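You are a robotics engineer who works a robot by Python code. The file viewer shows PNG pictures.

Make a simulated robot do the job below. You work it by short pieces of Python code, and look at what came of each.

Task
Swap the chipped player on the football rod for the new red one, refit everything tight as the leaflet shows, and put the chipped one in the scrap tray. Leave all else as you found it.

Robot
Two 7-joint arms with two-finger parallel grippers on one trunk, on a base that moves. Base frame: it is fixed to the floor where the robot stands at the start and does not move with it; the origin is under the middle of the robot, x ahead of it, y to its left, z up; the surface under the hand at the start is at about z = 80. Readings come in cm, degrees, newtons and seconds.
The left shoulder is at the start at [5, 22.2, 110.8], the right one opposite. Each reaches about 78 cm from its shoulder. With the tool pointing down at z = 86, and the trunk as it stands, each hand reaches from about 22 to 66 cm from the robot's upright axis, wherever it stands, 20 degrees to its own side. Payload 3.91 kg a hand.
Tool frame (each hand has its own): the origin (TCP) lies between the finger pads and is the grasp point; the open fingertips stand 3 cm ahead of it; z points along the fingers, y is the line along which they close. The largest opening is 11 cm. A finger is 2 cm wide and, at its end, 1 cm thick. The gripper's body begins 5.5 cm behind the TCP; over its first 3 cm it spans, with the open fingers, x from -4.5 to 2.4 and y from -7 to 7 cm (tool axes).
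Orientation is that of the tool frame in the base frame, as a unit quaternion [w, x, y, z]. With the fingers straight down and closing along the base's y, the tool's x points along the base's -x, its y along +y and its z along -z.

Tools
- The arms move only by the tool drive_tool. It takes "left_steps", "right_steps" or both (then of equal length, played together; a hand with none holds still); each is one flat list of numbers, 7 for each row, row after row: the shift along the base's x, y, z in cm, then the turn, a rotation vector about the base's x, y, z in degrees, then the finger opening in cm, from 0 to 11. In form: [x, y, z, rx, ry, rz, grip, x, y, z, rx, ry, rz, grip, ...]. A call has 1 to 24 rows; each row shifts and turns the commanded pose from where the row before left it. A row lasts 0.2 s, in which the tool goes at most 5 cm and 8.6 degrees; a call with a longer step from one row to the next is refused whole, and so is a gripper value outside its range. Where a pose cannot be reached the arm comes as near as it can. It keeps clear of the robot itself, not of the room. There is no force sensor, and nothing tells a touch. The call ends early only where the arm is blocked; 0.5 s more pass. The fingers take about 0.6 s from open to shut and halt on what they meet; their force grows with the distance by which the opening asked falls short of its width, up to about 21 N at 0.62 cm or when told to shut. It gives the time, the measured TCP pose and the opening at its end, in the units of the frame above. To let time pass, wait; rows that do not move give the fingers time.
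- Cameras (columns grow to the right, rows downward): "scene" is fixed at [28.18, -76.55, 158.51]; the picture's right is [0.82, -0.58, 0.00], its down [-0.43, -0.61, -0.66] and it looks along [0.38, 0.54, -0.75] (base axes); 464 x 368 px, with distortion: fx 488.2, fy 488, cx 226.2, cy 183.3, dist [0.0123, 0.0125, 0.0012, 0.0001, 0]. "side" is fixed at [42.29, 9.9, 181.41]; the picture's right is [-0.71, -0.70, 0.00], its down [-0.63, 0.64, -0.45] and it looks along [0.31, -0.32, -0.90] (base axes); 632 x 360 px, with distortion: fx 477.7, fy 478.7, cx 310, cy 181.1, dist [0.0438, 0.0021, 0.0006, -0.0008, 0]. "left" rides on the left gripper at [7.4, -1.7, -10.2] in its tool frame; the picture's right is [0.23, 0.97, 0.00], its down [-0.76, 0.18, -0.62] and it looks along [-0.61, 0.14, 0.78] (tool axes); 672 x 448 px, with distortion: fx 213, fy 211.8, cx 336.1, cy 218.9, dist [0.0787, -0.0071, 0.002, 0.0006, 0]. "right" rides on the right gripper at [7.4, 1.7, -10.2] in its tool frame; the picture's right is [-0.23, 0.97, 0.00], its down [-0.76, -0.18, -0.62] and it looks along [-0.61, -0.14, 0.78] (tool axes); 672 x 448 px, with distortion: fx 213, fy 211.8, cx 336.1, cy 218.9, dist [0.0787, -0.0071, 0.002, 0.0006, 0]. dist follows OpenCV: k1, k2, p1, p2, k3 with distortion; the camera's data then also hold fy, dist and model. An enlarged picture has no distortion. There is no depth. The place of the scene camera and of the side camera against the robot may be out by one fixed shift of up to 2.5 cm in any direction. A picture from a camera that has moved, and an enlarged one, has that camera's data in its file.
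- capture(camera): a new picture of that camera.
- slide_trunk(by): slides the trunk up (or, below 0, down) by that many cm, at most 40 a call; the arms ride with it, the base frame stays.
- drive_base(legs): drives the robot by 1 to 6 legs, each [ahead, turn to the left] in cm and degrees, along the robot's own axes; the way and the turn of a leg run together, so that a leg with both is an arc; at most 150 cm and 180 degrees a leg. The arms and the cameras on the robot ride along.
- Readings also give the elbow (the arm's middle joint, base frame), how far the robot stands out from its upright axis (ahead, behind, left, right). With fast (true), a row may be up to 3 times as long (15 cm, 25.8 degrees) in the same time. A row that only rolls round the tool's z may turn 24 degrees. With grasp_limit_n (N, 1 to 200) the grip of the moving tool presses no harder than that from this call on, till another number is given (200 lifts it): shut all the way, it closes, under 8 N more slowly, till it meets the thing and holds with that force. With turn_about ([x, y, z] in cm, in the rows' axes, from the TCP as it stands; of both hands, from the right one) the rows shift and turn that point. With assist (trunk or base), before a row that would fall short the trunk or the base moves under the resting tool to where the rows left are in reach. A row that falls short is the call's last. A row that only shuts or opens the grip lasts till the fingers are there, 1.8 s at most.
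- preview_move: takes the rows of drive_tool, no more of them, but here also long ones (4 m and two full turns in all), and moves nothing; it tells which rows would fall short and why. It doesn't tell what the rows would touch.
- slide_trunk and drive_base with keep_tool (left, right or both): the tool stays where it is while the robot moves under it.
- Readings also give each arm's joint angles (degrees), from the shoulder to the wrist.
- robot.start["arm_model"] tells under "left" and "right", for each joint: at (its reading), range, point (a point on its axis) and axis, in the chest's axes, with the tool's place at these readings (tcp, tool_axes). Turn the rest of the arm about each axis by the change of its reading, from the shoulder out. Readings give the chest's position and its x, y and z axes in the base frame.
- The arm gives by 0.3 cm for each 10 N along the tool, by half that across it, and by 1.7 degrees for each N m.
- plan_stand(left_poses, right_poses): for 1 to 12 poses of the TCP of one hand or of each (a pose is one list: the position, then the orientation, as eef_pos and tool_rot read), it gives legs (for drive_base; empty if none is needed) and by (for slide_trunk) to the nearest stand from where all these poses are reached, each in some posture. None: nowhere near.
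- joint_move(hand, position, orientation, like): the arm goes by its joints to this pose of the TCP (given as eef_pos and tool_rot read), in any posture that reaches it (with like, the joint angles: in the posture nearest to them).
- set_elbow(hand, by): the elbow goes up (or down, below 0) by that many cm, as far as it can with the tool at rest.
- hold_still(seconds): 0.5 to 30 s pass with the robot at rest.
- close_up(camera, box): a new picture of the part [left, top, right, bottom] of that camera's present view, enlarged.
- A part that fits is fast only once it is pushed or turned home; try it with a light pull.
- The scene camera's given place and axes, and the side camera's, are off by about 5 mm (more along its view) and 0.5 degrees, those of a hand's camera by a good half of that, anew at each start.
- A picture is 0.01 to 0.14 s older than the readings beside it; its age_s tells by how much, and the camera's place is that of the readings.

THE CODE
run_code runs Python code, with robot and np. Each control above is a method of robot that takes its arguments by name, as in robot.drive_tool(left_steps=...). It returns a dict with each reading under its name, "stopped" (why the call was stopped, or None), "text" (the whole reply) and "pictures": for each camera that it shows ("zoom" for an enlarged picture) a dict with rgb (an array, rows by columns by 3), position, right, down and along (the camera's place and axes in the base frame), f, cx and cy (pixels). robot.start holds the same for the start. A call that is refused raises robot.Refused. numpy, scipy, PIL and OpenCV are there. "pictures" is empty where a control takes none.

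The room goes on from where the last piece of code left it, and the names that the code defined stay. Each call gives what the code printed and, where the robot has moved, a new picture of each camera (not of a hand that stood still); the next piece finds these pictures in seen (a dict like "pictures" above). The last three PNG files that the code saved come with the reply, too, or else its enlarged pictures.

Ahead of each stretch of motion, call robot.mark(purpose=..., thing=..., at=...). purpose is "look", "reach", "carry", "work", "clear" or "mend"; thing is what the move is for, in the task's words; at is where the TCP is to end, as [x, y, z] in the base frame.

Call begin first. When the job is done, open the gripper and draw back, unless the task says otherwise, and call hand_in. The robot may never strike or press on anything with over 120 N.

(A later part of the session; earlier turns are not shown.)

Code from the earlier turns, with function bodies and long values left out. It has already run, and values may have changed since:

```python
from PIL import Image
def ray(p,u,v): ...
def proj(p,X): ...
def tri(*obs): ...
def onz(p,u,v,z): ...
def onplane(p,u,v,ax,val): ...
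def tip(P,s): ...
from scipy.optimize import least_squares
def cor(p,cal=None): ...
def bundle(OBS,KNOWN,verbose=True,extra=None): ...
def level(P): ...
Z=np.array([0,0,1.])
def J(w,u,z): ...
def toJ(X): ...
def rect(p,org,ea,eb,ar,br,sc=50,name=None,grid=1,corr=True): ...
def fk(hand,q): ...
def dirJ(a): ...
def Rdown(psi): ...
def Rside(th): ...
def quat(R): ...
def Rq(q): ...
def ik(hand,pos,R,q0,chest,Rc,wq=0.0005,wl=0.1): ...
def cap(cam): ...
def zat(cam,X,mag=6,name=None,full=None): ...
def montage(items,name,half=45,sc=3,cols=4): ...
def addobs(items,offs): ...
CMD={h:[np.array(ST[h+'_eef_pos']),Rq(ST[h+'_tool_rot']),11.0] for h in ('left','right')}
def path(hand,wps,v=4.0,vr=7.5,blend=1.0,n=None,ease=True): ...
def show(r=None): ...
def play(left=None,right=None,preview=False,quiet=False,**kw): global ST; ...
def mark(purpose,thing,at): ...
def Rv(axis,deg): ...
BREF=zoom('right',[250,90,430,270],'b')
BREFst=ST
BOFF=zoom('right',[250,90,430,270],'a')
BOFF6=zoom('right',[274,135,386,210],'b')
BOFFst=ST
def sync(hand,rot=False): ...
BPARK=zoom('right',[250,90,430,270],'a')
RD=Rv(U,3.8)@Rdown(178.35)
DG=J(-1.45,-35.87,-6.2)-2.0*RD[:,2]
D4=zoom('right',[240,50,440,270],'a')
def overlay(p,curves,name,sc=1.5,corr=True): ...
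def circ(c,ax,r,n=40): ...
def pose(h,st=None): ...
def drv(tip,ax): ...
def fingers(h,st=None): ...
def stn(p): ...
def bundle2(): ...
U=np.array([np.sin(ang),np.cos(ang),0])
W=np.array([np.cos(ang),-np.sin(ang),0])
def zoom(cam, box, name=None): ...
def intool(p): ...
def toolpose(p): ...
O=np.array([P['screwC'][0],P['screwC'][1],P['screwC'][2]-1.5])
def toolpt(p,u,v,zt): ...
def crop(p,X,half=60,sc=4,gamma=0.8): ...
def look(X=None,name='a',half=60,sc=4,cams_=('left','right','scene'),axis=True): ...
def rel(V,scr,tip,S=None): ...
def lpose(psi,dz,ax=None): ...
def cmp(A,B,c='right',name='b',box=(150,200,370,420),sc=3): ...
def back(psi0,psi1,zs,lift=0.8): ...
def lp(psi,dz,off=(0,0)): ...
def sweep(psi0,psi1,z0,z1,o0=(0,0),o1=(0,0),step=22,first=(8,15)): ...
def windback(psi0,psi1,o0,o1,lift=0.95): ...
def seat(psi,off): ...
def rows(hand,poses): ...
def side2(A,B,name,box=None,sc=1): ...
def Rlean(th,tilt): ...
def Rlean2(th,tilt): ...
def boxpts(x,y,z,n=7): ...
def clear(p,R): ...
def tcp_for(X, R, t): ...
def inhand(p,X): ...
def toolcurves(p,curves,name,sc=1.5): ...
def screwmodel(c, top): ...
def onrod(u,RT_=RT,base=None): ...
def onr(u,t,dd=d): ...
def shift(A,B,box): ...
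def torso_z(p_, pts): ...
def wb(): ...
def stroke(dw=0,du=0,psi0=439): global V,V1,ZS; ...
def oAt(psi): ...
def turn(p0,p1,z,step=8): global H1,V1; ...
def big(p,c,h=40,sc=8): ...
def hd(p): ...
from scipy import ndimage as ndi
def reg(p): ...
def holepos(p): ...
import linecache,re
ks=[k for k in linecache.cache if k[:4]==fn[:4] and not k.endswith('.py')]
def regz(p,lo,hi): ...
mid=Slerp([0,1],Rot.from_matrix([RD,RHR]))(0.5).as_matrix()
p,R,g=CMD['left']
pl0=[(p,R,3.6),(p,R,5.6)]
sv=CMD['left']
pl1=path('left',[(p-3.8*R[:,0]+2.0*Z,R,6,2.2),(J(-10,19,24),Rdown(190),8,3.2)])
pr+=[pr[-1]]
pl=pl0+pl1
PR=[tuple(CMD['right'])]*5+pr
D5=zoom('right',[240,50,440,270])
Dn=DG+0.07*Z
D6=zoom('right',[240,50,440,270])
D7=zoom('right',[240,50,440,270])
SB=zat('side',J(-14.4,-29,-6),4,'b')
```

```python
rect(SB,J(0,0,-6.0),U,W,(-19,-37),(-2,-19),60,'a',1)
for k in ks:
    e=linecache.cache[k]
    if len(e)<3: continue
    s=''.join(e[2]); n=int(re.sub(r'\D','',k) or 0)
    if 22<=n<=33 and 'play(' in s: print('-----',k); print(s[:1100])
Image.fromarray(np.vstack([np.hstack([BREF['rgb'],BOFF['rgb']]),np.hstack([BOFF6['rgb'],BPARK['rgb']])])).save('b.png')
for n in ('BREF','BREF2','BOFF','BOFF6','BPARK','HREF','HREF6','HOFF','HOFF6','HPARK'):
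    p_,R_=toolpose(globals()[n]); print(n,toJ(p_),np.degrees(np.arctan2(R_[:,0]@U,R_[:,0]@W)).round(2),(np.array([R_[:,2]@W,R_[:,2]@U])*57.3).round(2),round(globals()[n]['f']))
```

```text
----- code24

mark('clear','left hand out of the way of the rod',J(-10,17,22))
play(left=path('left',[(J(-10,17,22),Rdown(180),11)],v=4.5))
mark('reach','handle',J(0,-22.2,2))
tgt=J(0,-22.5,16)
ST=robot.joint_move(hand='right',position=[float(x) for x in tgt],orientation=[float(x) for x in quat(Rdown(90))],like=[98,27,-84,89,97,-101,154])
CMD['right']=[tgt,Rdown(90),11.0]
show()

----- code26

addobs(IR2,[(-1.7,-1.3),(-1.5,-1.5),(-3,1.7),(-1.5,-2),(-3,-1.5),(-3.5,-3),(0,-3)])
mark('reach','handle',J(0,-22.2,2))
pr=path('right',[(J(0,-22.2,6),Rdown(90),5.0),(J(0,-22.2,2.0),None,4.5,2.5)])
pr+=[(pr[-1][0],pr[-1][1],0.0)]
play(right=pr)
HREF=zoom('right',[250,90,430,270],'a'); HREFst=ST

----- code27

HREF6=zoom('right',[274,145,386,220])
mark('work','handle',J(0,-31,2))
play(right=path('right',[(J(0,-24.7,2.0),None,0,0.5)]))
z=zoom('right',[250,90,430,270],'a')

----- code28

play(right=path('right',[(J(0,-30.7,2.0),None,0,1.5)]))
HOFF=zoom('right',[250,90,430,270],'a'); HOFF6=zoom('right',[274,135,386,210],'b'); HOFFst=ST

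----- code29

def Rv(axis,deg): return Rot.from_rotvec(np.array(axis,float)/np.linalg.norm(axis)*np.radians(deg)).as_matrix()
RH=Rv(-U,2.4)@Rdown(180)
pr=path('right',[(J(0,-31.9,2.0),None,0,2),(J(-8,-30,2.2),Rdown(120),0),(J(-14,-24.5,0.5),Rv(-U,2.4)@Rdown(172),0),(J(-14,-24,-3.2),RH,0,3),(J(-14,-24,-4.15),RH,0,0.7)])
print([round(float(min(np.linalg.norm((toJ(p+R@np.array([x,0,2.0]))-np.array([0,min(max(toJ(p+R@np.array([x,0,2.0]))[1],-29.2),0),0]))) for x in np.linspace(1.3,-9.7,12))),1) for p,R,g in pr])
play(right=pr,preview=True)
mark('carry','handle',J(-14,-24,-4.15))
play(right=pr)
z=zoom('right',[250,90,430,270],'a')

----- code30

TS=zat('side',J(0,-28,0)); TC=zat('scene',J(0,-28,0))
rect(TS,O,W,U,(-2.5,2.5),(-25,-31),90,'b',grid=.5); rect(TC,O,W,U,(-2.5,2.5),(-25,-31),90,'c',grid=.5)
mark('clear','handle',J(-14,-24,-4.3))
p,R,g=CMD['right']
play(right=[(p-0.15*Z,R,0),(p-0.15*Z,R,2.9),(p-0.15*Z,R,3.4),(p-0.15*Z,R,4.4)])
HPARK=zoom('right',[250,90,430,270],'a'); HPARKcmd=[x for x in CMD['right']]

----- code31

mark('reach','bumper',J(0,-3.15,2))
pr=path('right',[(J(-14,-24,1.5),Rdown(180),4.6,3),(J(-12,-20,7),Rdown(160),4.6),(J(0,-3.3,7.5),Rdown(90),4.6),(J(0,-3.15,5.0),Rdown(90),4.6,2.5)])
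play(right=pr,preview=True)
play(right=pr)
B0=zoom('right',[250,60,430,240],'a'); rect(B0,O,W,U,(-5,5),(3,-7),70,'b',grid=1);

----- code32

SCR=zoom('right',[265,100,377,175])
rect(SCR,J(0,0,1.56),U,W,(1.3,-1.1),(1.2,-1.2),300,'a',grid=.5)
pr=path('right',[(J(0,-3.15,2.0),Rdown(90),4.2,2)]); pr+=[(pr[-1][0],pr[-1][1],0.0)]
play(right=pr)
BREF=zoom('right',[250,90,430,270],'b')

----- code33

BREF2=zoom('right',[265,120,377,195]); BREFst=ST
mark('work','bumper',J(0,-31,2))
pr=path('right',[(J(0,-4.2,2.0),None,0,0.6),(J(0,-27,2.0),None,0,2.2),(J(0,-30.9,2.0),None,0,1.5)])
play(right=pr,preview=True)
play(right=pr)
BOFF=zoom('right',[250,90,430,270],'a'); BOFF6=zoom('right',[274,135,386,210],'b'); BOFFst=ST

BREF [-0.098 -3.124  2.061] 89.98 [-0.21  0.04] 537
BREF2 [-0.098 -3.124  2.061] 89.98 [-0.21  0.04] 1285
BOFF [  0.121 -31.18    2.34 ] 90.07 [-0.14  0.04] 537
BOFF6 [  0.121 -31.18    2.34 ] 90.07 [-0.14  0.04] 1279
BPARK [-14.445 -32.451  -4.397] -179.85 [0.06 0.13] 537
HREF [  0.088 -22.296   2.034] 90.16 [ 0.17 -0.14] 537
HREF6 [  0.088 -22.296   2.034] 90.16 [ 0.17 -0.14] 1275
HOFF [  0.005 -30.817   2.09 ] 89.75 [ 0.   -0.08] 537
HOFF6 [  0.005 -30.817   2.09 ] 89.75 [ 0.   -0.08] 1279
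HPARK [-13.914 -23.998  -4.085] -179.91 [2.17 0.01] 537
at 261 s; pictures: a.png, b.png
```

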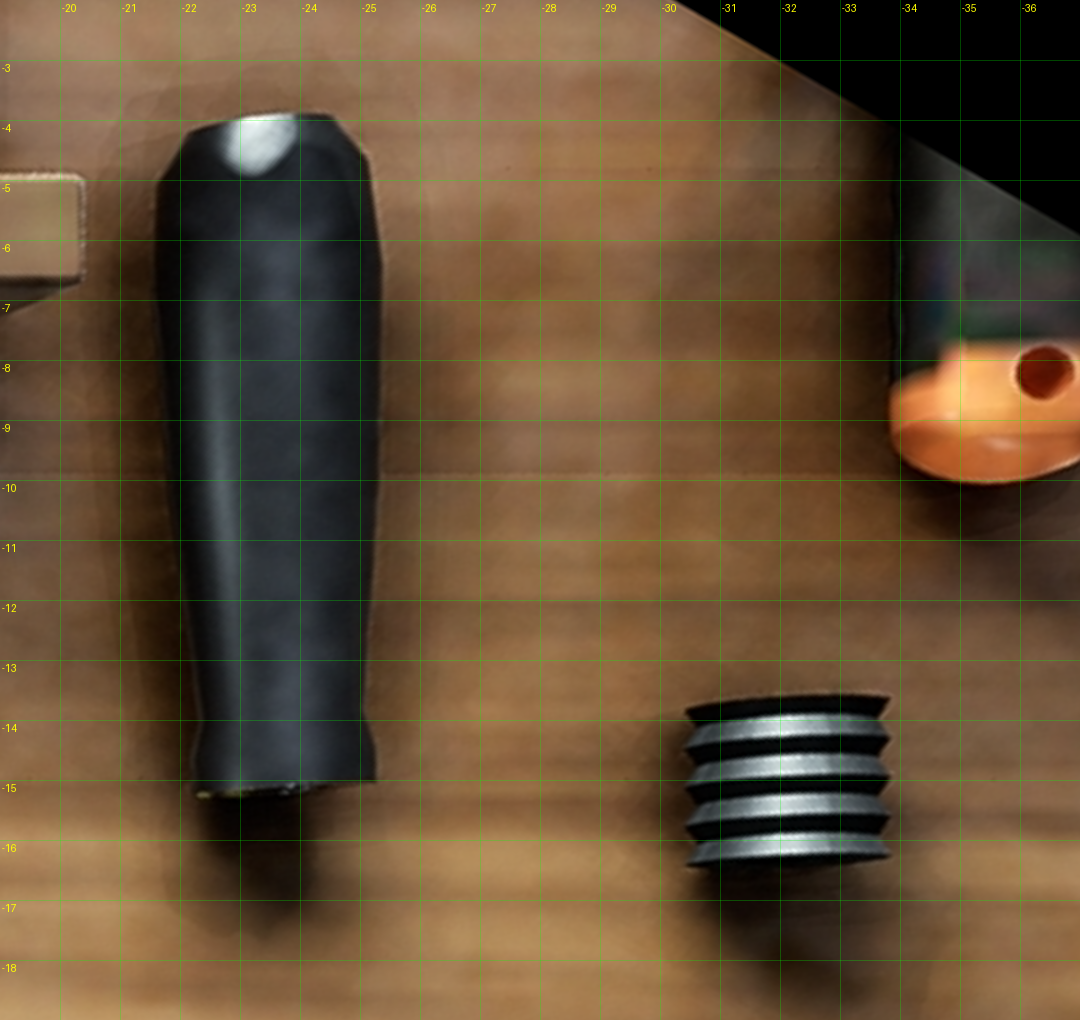

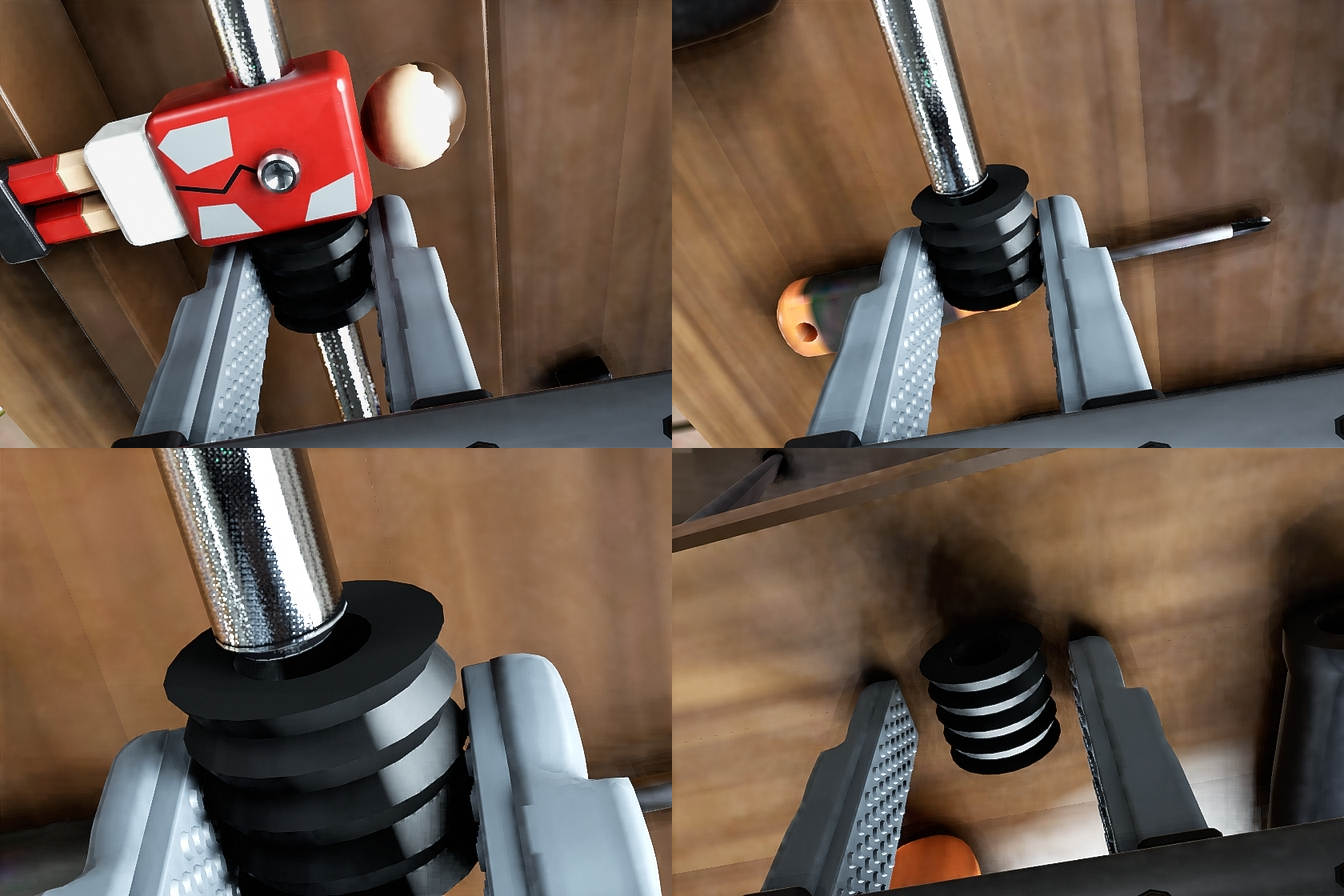

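```python
BG=J(-14.6,-32.25,-4.0); R180=Rdown(180)
mark('reach','bumper',BG)
pr=path('right',[(Dn+4.6*Z,RD,4.6,2.5),(J(-11,-33,0.9),R180,4.8),(BG+2.4*Z,R180,4.8,2.2)]); pr+=[pr[-1]]
print([toJ(p).round(1).tolist() for p,R,g in pr])
play(right=pr)
B1=zoom('right',[250,70,430,250]); tp,tR=toolpose(B1); print(toJ(tp))
def bump(c,ax): return [circ(c+ax*s,ax,1.45) for s in (-1.4,0,1.4)]+[circ(c+ax*1.4,ax,0.68)]
overlay(B1,bump(J(-14.7,-32.25,-6.0),-W)+fingers('right'),'a',sc=2);
```

```text
[[-1.4, -36.0, -3.0], [-1.4, -36.0, -0.7], [-3.0, -35.5, 0.6], [-6.5, -34.4, 0.7], [-10.0, -33.3, 0.8], [-12.2, -32.7, 0.1], [-13.8, -32.4, -1.1], [-14.6, -32.2, -1.6], [-14.6, -32.2, -1.6]]
left J [-10.038  19.15   24.09 ] err [-0.038  0.15   0.09 ] rot err [-0.112 -0.025 -0.327] grip 7.94 q [123.2, 65.9, -91.9, 104.3, -68.5, 113.6, -128.5]
right J [-14.696 -32.546  -1.7  ] err [-0.096 -0.296 -0.1  ] rot err [-0.144  0.212 -0.228] grip 4.82 q [58.9, 56.0, -69.4, 131.9, 73.7, -97.0, 73.0]
t 263.5 stopped None chest z 110.85
[-14.678 -32.527  -1.626]
at 263 s; pictures: scene, right, side, a.png
```

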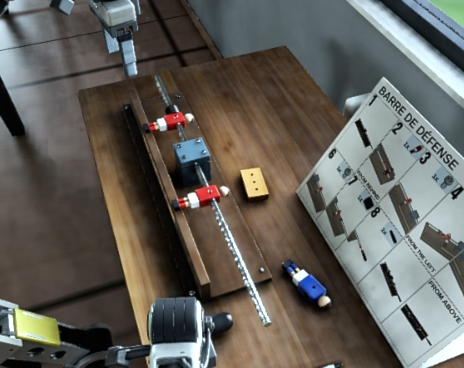

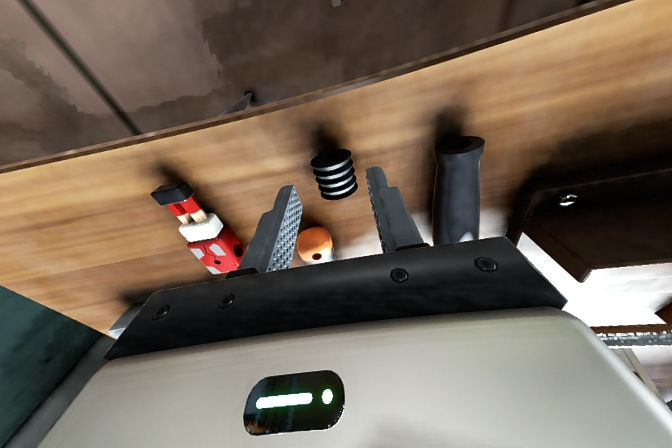

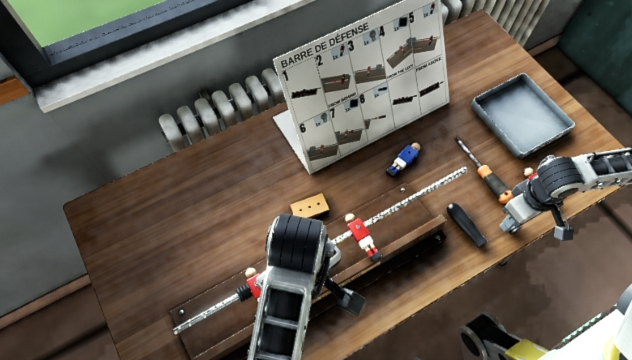

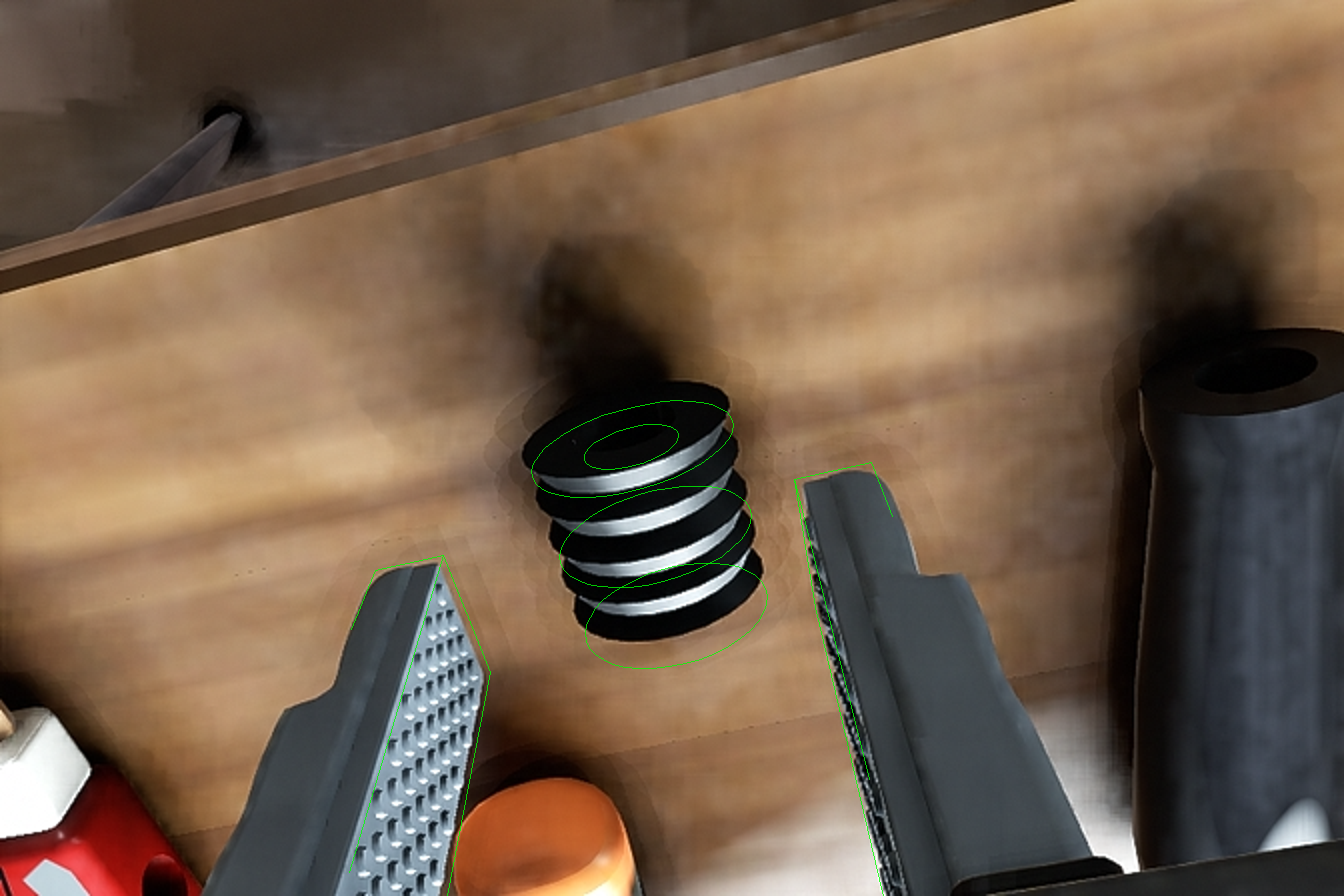

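```python
BG=J(-14.8,-32.1,-3.95)
mark('reach','bumper',BG)
pr=path('right',[(BG+1.0*Z,R180,4.4,1.5),(BG,R180,4.0,1.0)]); pr+=[pr[-1],(BG,R180,0.0)]
play(right=pr)
B2=zoom('right',[274,135,386,210]); print(toJ(toolpose(B2)[0]))
def gam(p,g=0.55): q=dict(p); q['rgb']=np.clip((p['rgb']/255.)**g*255,0,255).astype('u1'); return q
side2(gam(BOFF6),gam(B2),'a',None,1.4) if False else Image.fromarray(np.hstack([gam(BOFF6)['rgb'],gam(B2)['rgb']])).resize((1882,627),Image.BICUBIC).save('a.png')
```

```text
left J [-10.031  19.162  24.09 ] err [-0.031  0.162  0.09 ] rot err [-0.112 -0.025 -0.327] grip 7.94 q [123.2, 65.9, -91.9, 104.3, -68.5, 113.6, -128.5]
right J [-14.938 -32.145  -3.89 ] err [-0.138 -0.045  0.06 ] rot err [-0.099 -0.129 -0.114] grip 2.72 q [56.1, 55.3, -71.5, 131.1, 69.2, -94.7, 72.9]
t 265.0 stopped None chest z 110.85
[-14.73  -32.202  -3.85 ]
at 265 s; pictures: scene, right, side, a.png
```

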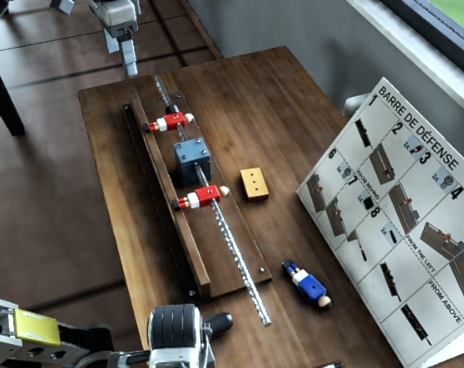

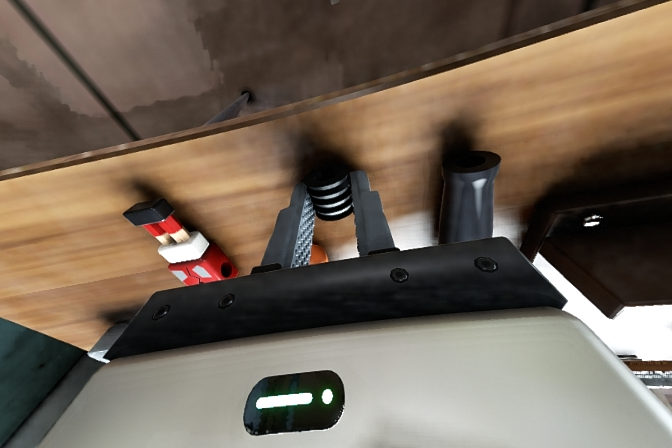

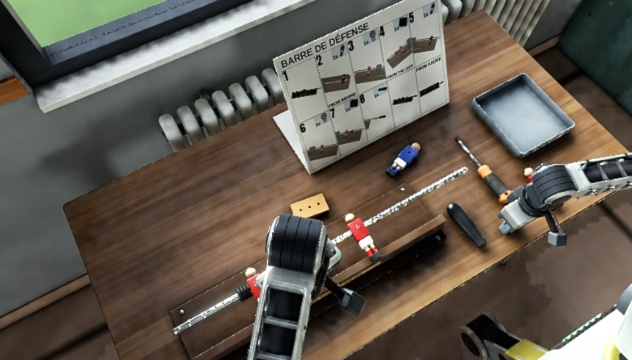

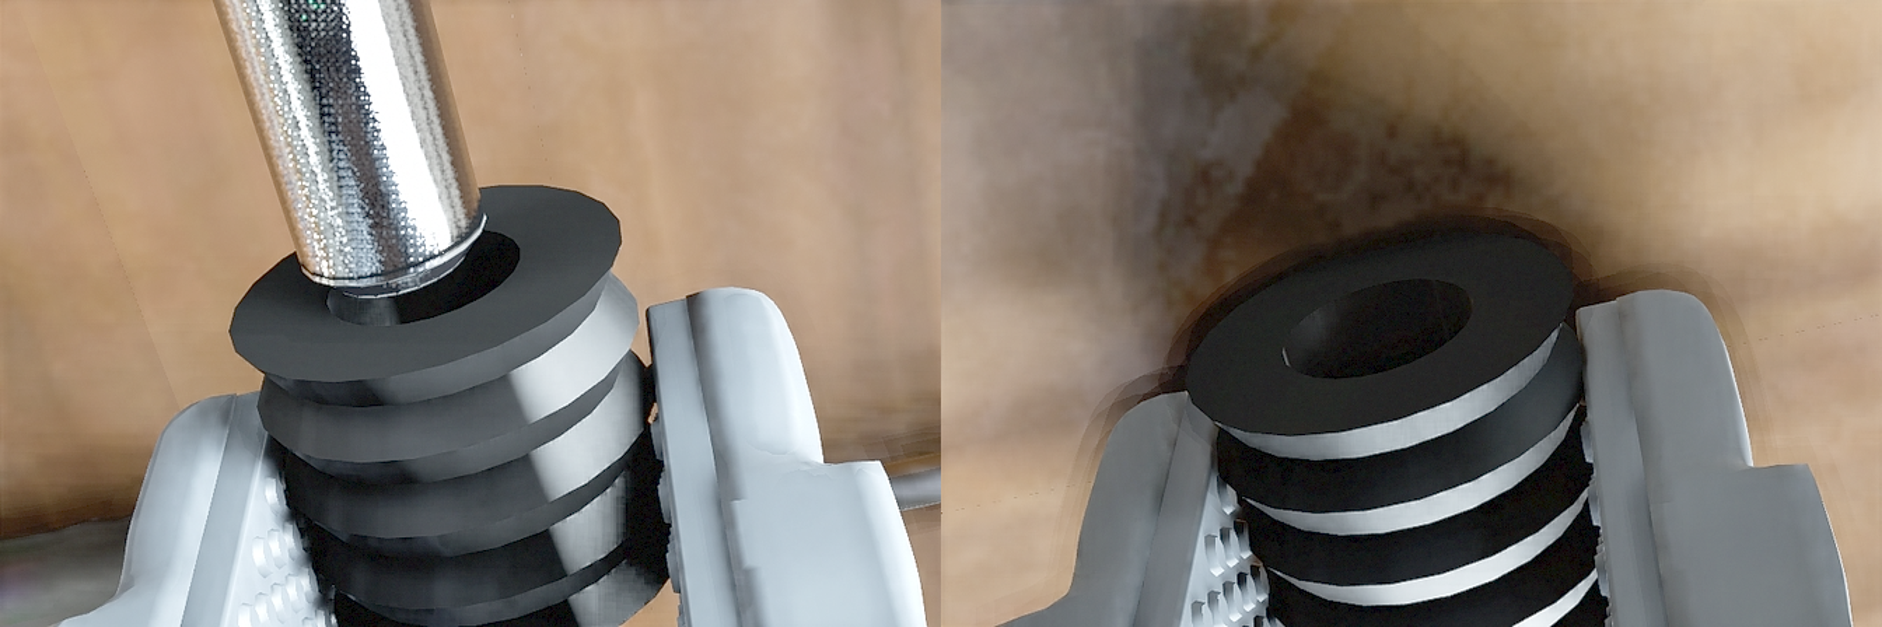

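```python
def fitcirc(p,sets,x0,radii,fixr=True,ax=np.array([1.,0,0])):
    q=cor(intool(p))
    def f(x):
        r=[]
        for pts,rad in zip(sets,radii):
            if rad is None: rad=x[3]
            for u,v in pts:
                o,d=ray(q,u,v); t=((x[:3]-o)@ax)/(d@ax); X=o+t*d; r.append(np.linalg.norm(X-x[:3])-rad)
        return r
    s=least_squares(f,list(x0)+[0.7]); return s.x.round(3),np.std(s.fun).round(3)
sc=1.4
o1=np.array([(230,330),(622,238),(245,362),(330,381),(440,363),(540,320),(608,272),(540,185),(590,195),(295,255),(250,288)])/sc
i1=np.array([(519,252),(328,302),(400,322),(470,300),(490,232)])/sc
o2=(np.array([(1187,385),(1577,290),(1215,422),(1290,436),(1400,419),(1500,374),(1563,322)])-(941,0))/sc
i2=(np.array([(1283,352),(1473,302),(1330,378),(1420,357),(1430,279),(1350,296)])-(941,0))/sc
for R_ in (1.42,1.45,1.5):
    print(R_,fitcirc(BOFF6,[o1,i1],[1.5,0,2],[R_,None]),fitcirc(B2,[o2,i2],[1.5,0,2],[R_,None]))
B2w=zoom('right',[250,90,430,270])
Image.fromarray(np.hstack([np.array(Image.fromarray(gam(p_)['rgb']).crop((190,130,450,380)).resize((624,600),Image.BICUBIC)) for p_ in (BREF,BOFF,B2w)])).save('a.png')
print(BREFst['right_grip_width'],BOFFst['right_grip_width'],toJ(np.array(BREFst['right_eef_pos'])),toJ(np.array(BOFFst['right_eef_pos'])))
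```

```text
1.42 (array([2.165, 0.059, 1.822, 0.686]), np.float64(0.026)) (array([1.854, 0.079, 1.614, 0.688]), np.float64(0.018))
1.45 (array([2.055, 0.019, 2.073, 0.701]), np.float64(0.026)) (array([1.737, 0.04 , 1.86 , 0.702]), np.float64(0.019))
1.5 (array([ 1.87 , -0.047,  2.49 ,  0.725]), np.float64(0.027)) (array([ 1.541, -0.025,  2.27 ,  0.727]), np.float64(0.019))
2.88 2.89 [-0.018 -3.194  1.95 ] [  0.236 -31.117   2.35 ]
at 265 s; pictures: a.png
```

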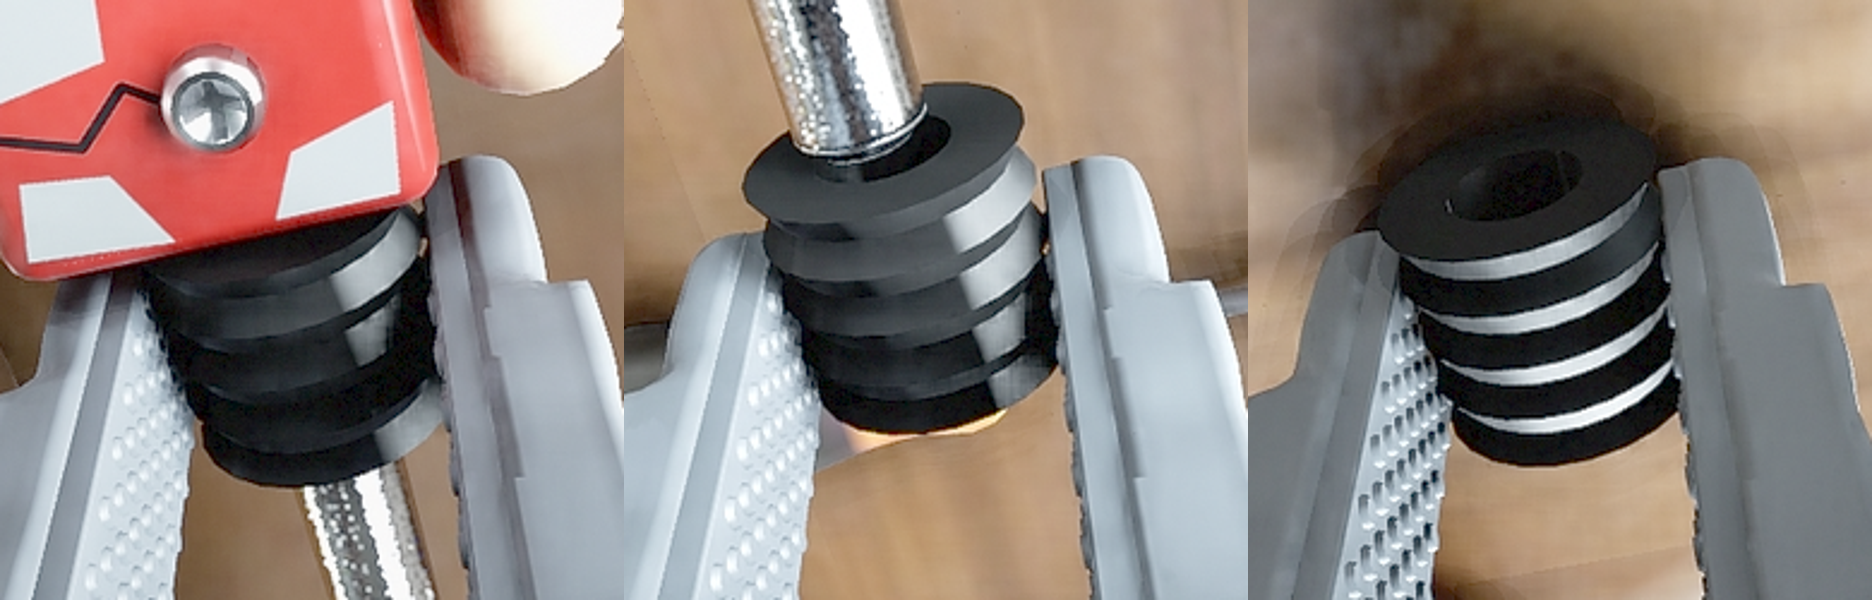

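```python
R90=Rdown(90); BT=J(0,-31.2,2.1)
mark('carry','bumper',BT)
pr=path('right',[(BG+3.2*Z,Rdown(177),0,2.0),(J(-8.5,-32.6,2.1),Rdown(135),0),(J(-0.3,-32.6,2.1),R90,0),(BT,R90,0,0.8)]); pr+=[pr[-1]]
play(right=pr,preview=True)
play(right=pr)
B3=zoom('right',[274,135,386,210]); print(toJ(toolpose(B3)[0]))
Image.fromarray(np.hstack([gam(BOFF6)['rgb'],gam(B3)['rgb']])).resize((1882,627),Image.BICUBIC).save('a.png')
BS=zat('side',J(0,-29.5,0)); BC=zat('scene',J(0,-29.5,0))
side2(crop(BS,J(0,-29.5,0),110,3),crop(BC,J(0,-29.5,0),110,3),'b')
```

```text
17 rows: every row is in reach
left J [-10.028  19.153  24.09 ] err [-0.028  0.153  0.09 ] rot err [-0.112 -0.025 -0.327] grip 7.94 q [123.2, 65.9, -91.9, 104.3, -68.5, 113.6, -128.5]
right J [ -0.02  -31.321   2.16 ] err [-0.02  -0.121  0.06 ] rot err [-0.021  0.161 -0.306] grip 2.72 q [67.0, 38.6, -62.7, 97.5, 73.5, -104.3, 143.8]
t 268.7 stopped None chest z 110.88
[  0.062 -31.203   2.085]
at 269 s; pictures: scene, right, side, a.png, b.png
```

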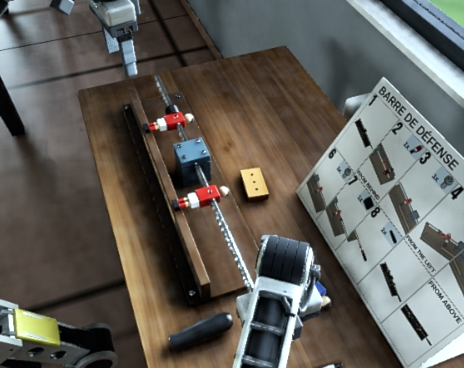

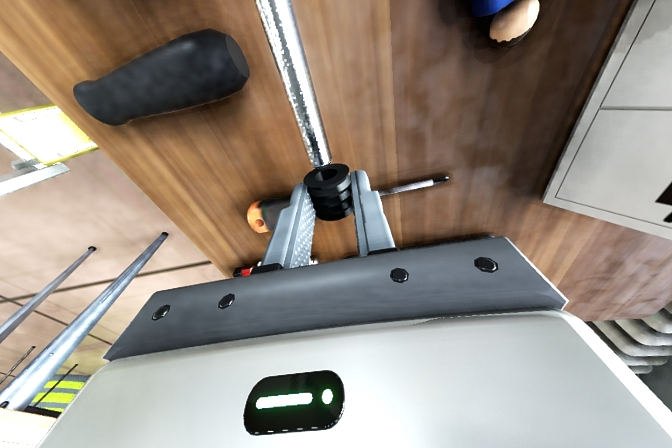

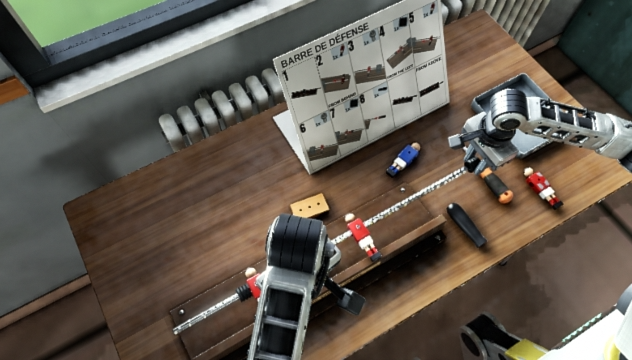

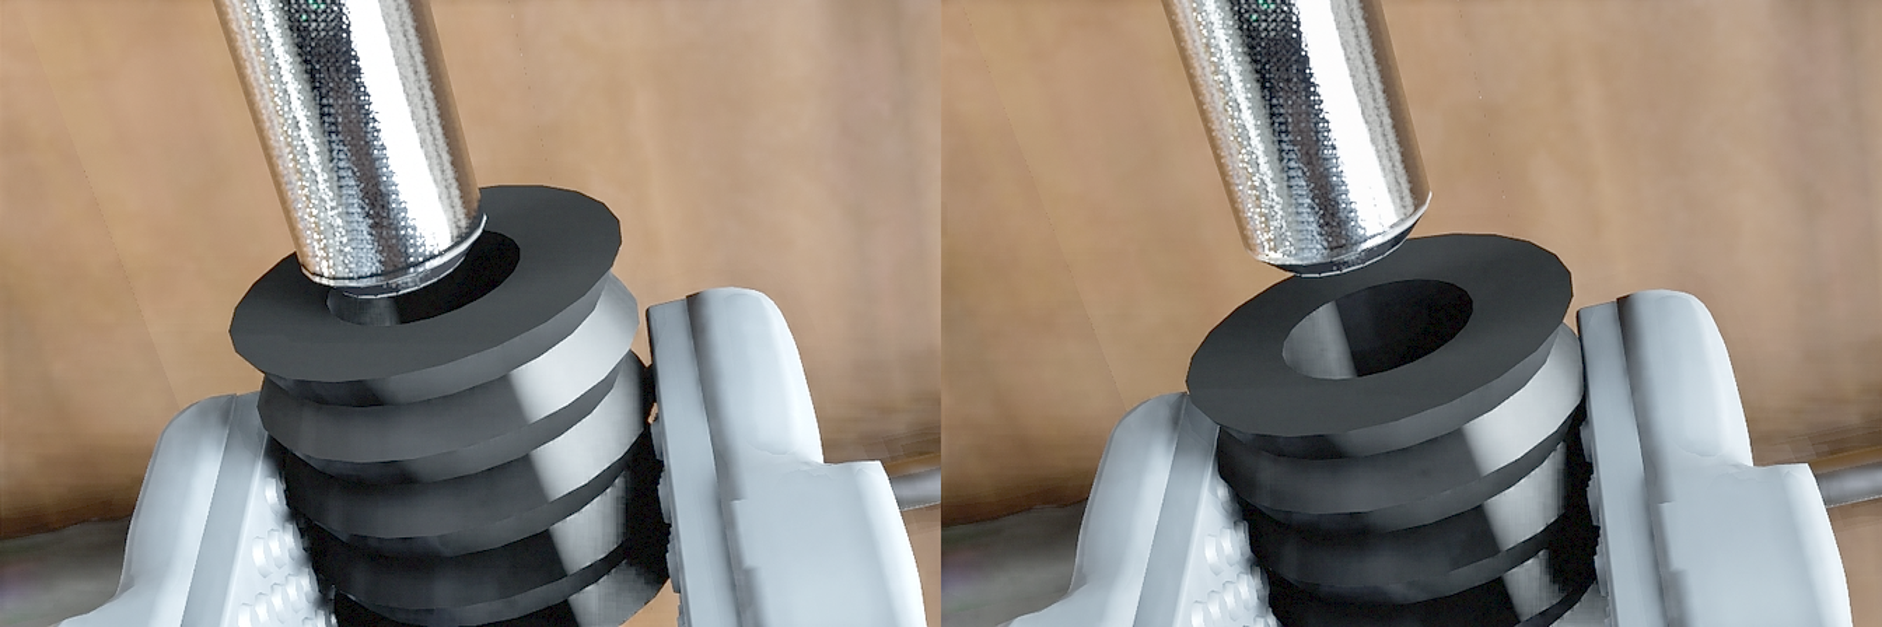

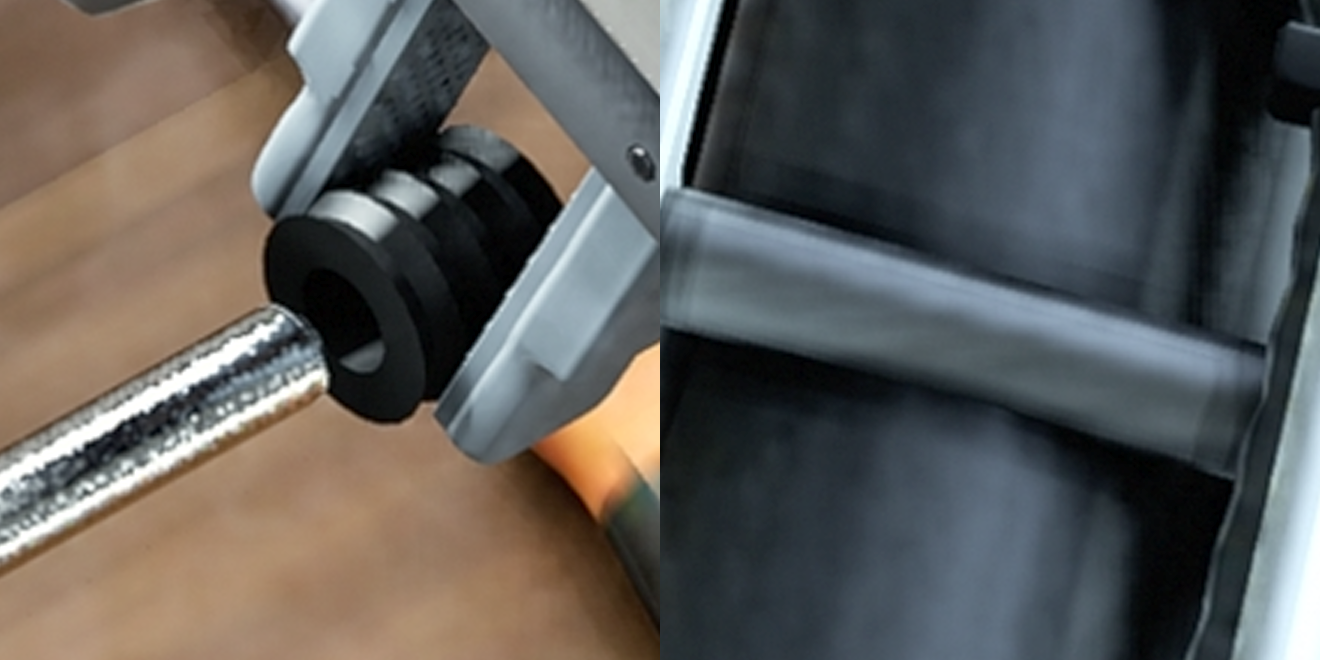

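```python
def rodplane(q,e1,e2):
    ns=[]
    for e in (e1,e2):
        o,d1=ray(q,*e[0]); o,d2=ray(q,*e[1]); n=np.cross(d1,d2); ns.append(n/np.linalg.norm(n))
    if ns[0]@ns[1]<0: ns[1]*=-1
    n=ns[0]+ns[1]; n/=np.linalg.norm(n); ang=np.arccos(ns[0]@ns[1])/2
    return o,n,ang
def rodintool(p,e1,e2,xs,r=0.65):
    q=cor(intool(p)); pl=[]
    for e in (e1,e2):
        o,d1=ray(q,*e[0]); o,d2=ray(q,*e[1]); n=np.cross(d1,d2); n/=np.linalg.norm(n); pl.append(n*np.sign(n[1]))
    out=[]
    for x in xs:
        A=np.array([pl[0][1:],pl[1][1:]]); b=np.array([r+pl[0]@o-pl[0][0]*x,-r+pl[1]@o-pl[1][0]*x]); out.append(np.r_[x,np.linalg.solve(A,b)].round(3))
    return out
def edges(p,guess,half=8,n=30):
    g=p['rgb'].astype(float); out=[]
    for (a,b) in guess:
        a=np.array(a,float);b=np.array(b,float); t=(b-a)/np.linalg.norm(b-a); nn=np.array([-t[1],t[0]]); pts=[]
        for s in np.linspace(0.05,0.95,n):
            c=a+(b-a)*s; k=np.arange(-half,half+.01,.25)
            pr_=np.stack([np.mean([ndi.map_coordinates(g[...,ch],[c[1]+k*nn[1]+j*t[1],c[0]+k*nn[0]+j*t[0]],order=1,mode='nearest') for j in (-3,-1.5,0,1.5,3)],0) for ch in range(3)],1)
            pts.append(pr_)
        out.append(np.array(pts))
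    return out
eB=[((1163-941)/1.4,0),((1245-941)/1.4,252/1.4)],[((1378-941)/1.4,0),((1430-941)/1.4,195/1.4)]
eO=[(213/1.4,0),(299/1.4,268/1.4)],[(428/1.4,0),(485/1.4,215/1.4)]
print('now',rodintool(B3,*eB,[2.2,3.0]),'off',rodintool(BOFF6,*eO,[2.2,3.0]))
o3=(np.array([(1186,385),(1573,285),(1215,422),(1290,436),(1400,419),(1500,374),(1563,322),(1490,234),(1540,245),(1210,333),(1280,281)])-(941,0))/1.4
i3=(np.array([(1283,352),(1473,302),(1330,378),(1420,357),(1430,279),(1350,296)])-(941,0))/1.4
print(fitcirc(B3,[o3,i3],[1.5,0,2],[1.48,None]),fitcirc(BOFF6,[o1,i1],[1.5,0,2],[1.48,None]))
im=rect(gam(BS),O,W,U,(-2.5,2.5),(-26,-33),150,'a',grid=.5)
im=rect(gam(intool(B3)),np.array([0,0,2.1]),np.array([0,1.,0]),np.array([1.,0,0]),(-2.5,2.5),(5,-1),150,'b',grid=.5)
```

```text
now [array([2.2  , 0.057, 1.339]), array([3.   , 0.039, 1.439])] off [array([2.2  , 0.002, 1.272]), array([ 3.   , -0.016,  1.394])]
(array([ 1.601, -0.005,  2.142,  0.719]), np.float64(0.016)) (array([ 1.944, -0.02 ,  2.323,  0.715]), np.float64(0.027))
at 269 s; pictures: a.png, b.png
```

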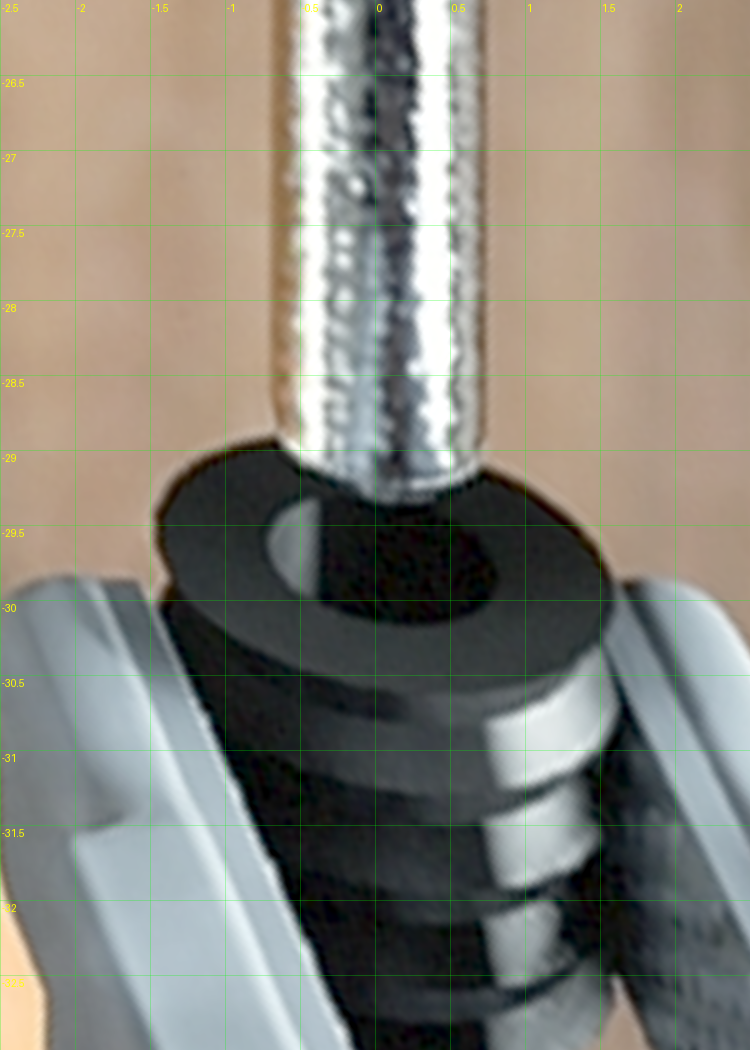

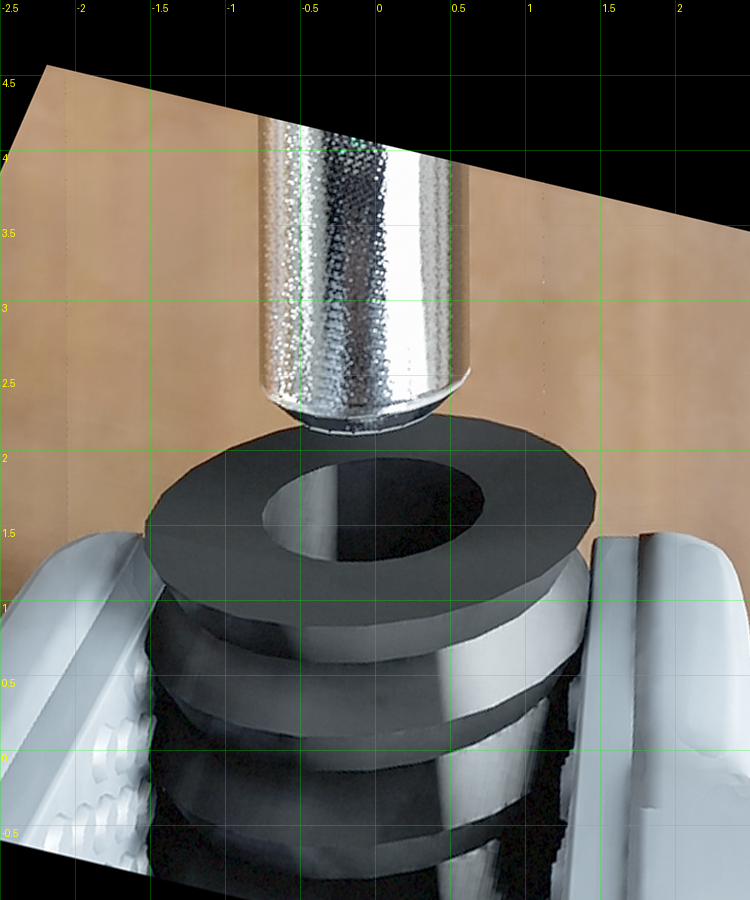

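```python
mark('work','bumper',J(-0.04,-3.2,2.1))
pr=path('right',[(J(-0.05,-30.7,2.12),R90,0,0.5),(J(-0.05,-27.5,2.12),R90,0,0.7)])
play(right=pr)
B4=zoom('right',[250,90,430,270]); side2(gam(B2w),gam(B4),'a'); print(toJ(toolpose(B4)[0]))
```

```text
left J [-10.034  19.172  24.07 ] err [-0.034  0.172  0.07 ] rot err [-0.025  0.112 -0.327] grip 7.94 q [123.2, 65.9, -91.9, 104.3, -68.5, 113.6, -128.5]
right J [ -0.089 -27.601   2.23 ] err [-0.039 -0.101  0.11 ] rot err [-0.021  0.161 -0.306] grip 2.72 q [67.6, 32.9, -63.6, 96.2, 72.3, -105.2, 147.8]
t 270.4 stopped None chest z 110.87
[ -0.015 -27.697   2.175]
at 270 s; pictures: scene, right, side, a.png
```

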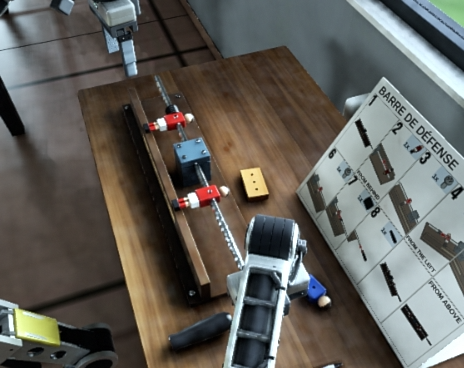

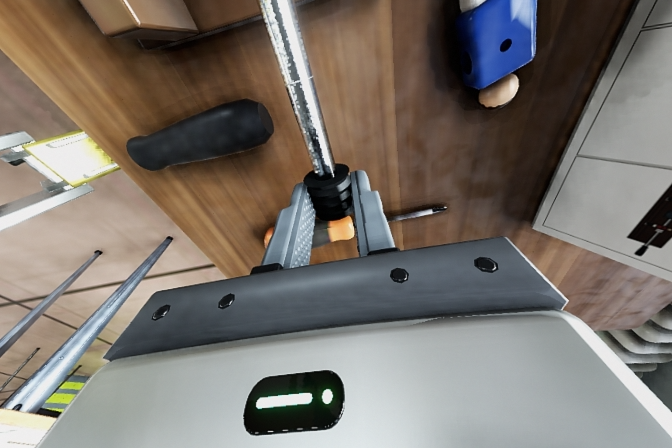

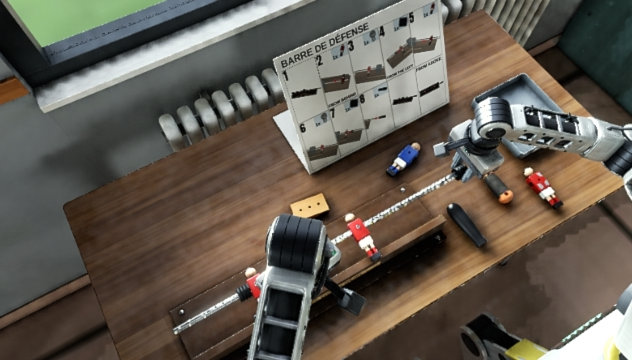

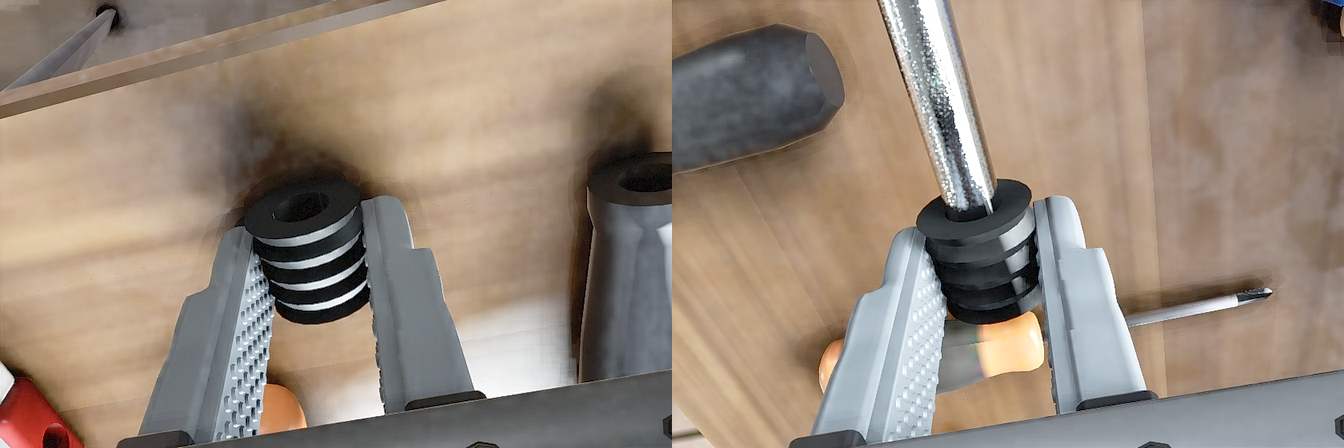

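```python
pr=path('right',[(J(-0.07,-15,2.08),R90,0,2.2),(J(-0.08,-5.2,2.06),R90,0,2.2),(J(-0.08,-4.0,2.06),R90,0,0.8)])
play(right=pr)
B5=zoom('right',[250,90,430,270]); side2(gam(BREF),gam(B5),'a'); print(toJ(toolpose(B5)[0]))
BS=zat('side',J(0,-2,0)); rect(gam(BS),O,U,W,(3,-7),(4,-4),90,'b',grid=.5);
```

```text
left J [-10.055  19.135  24.1  ] err [-0.055  0.135  0.1  ] rot err [-0.112 -0.025 -0.327] grip 7.94 q [123.3, 65.8, -91.8, 104.2, -68.5, 113.7, -128.5]
right J [-0.05  -4.114  2.25 ] err [ 0.03  -0.114  0.19 ] rot err [-0.091  0.07  -0.306] grip 2.72 q [75.0, -8.1, -70.7, 62.5, 66.5, -101.4, 156.8]
t 273.5 stopped None chest z 110.69
[ 0.066 -4.064  2.08 ]
at 273 s; pictures: scene, right, side, a.png, b.png
```

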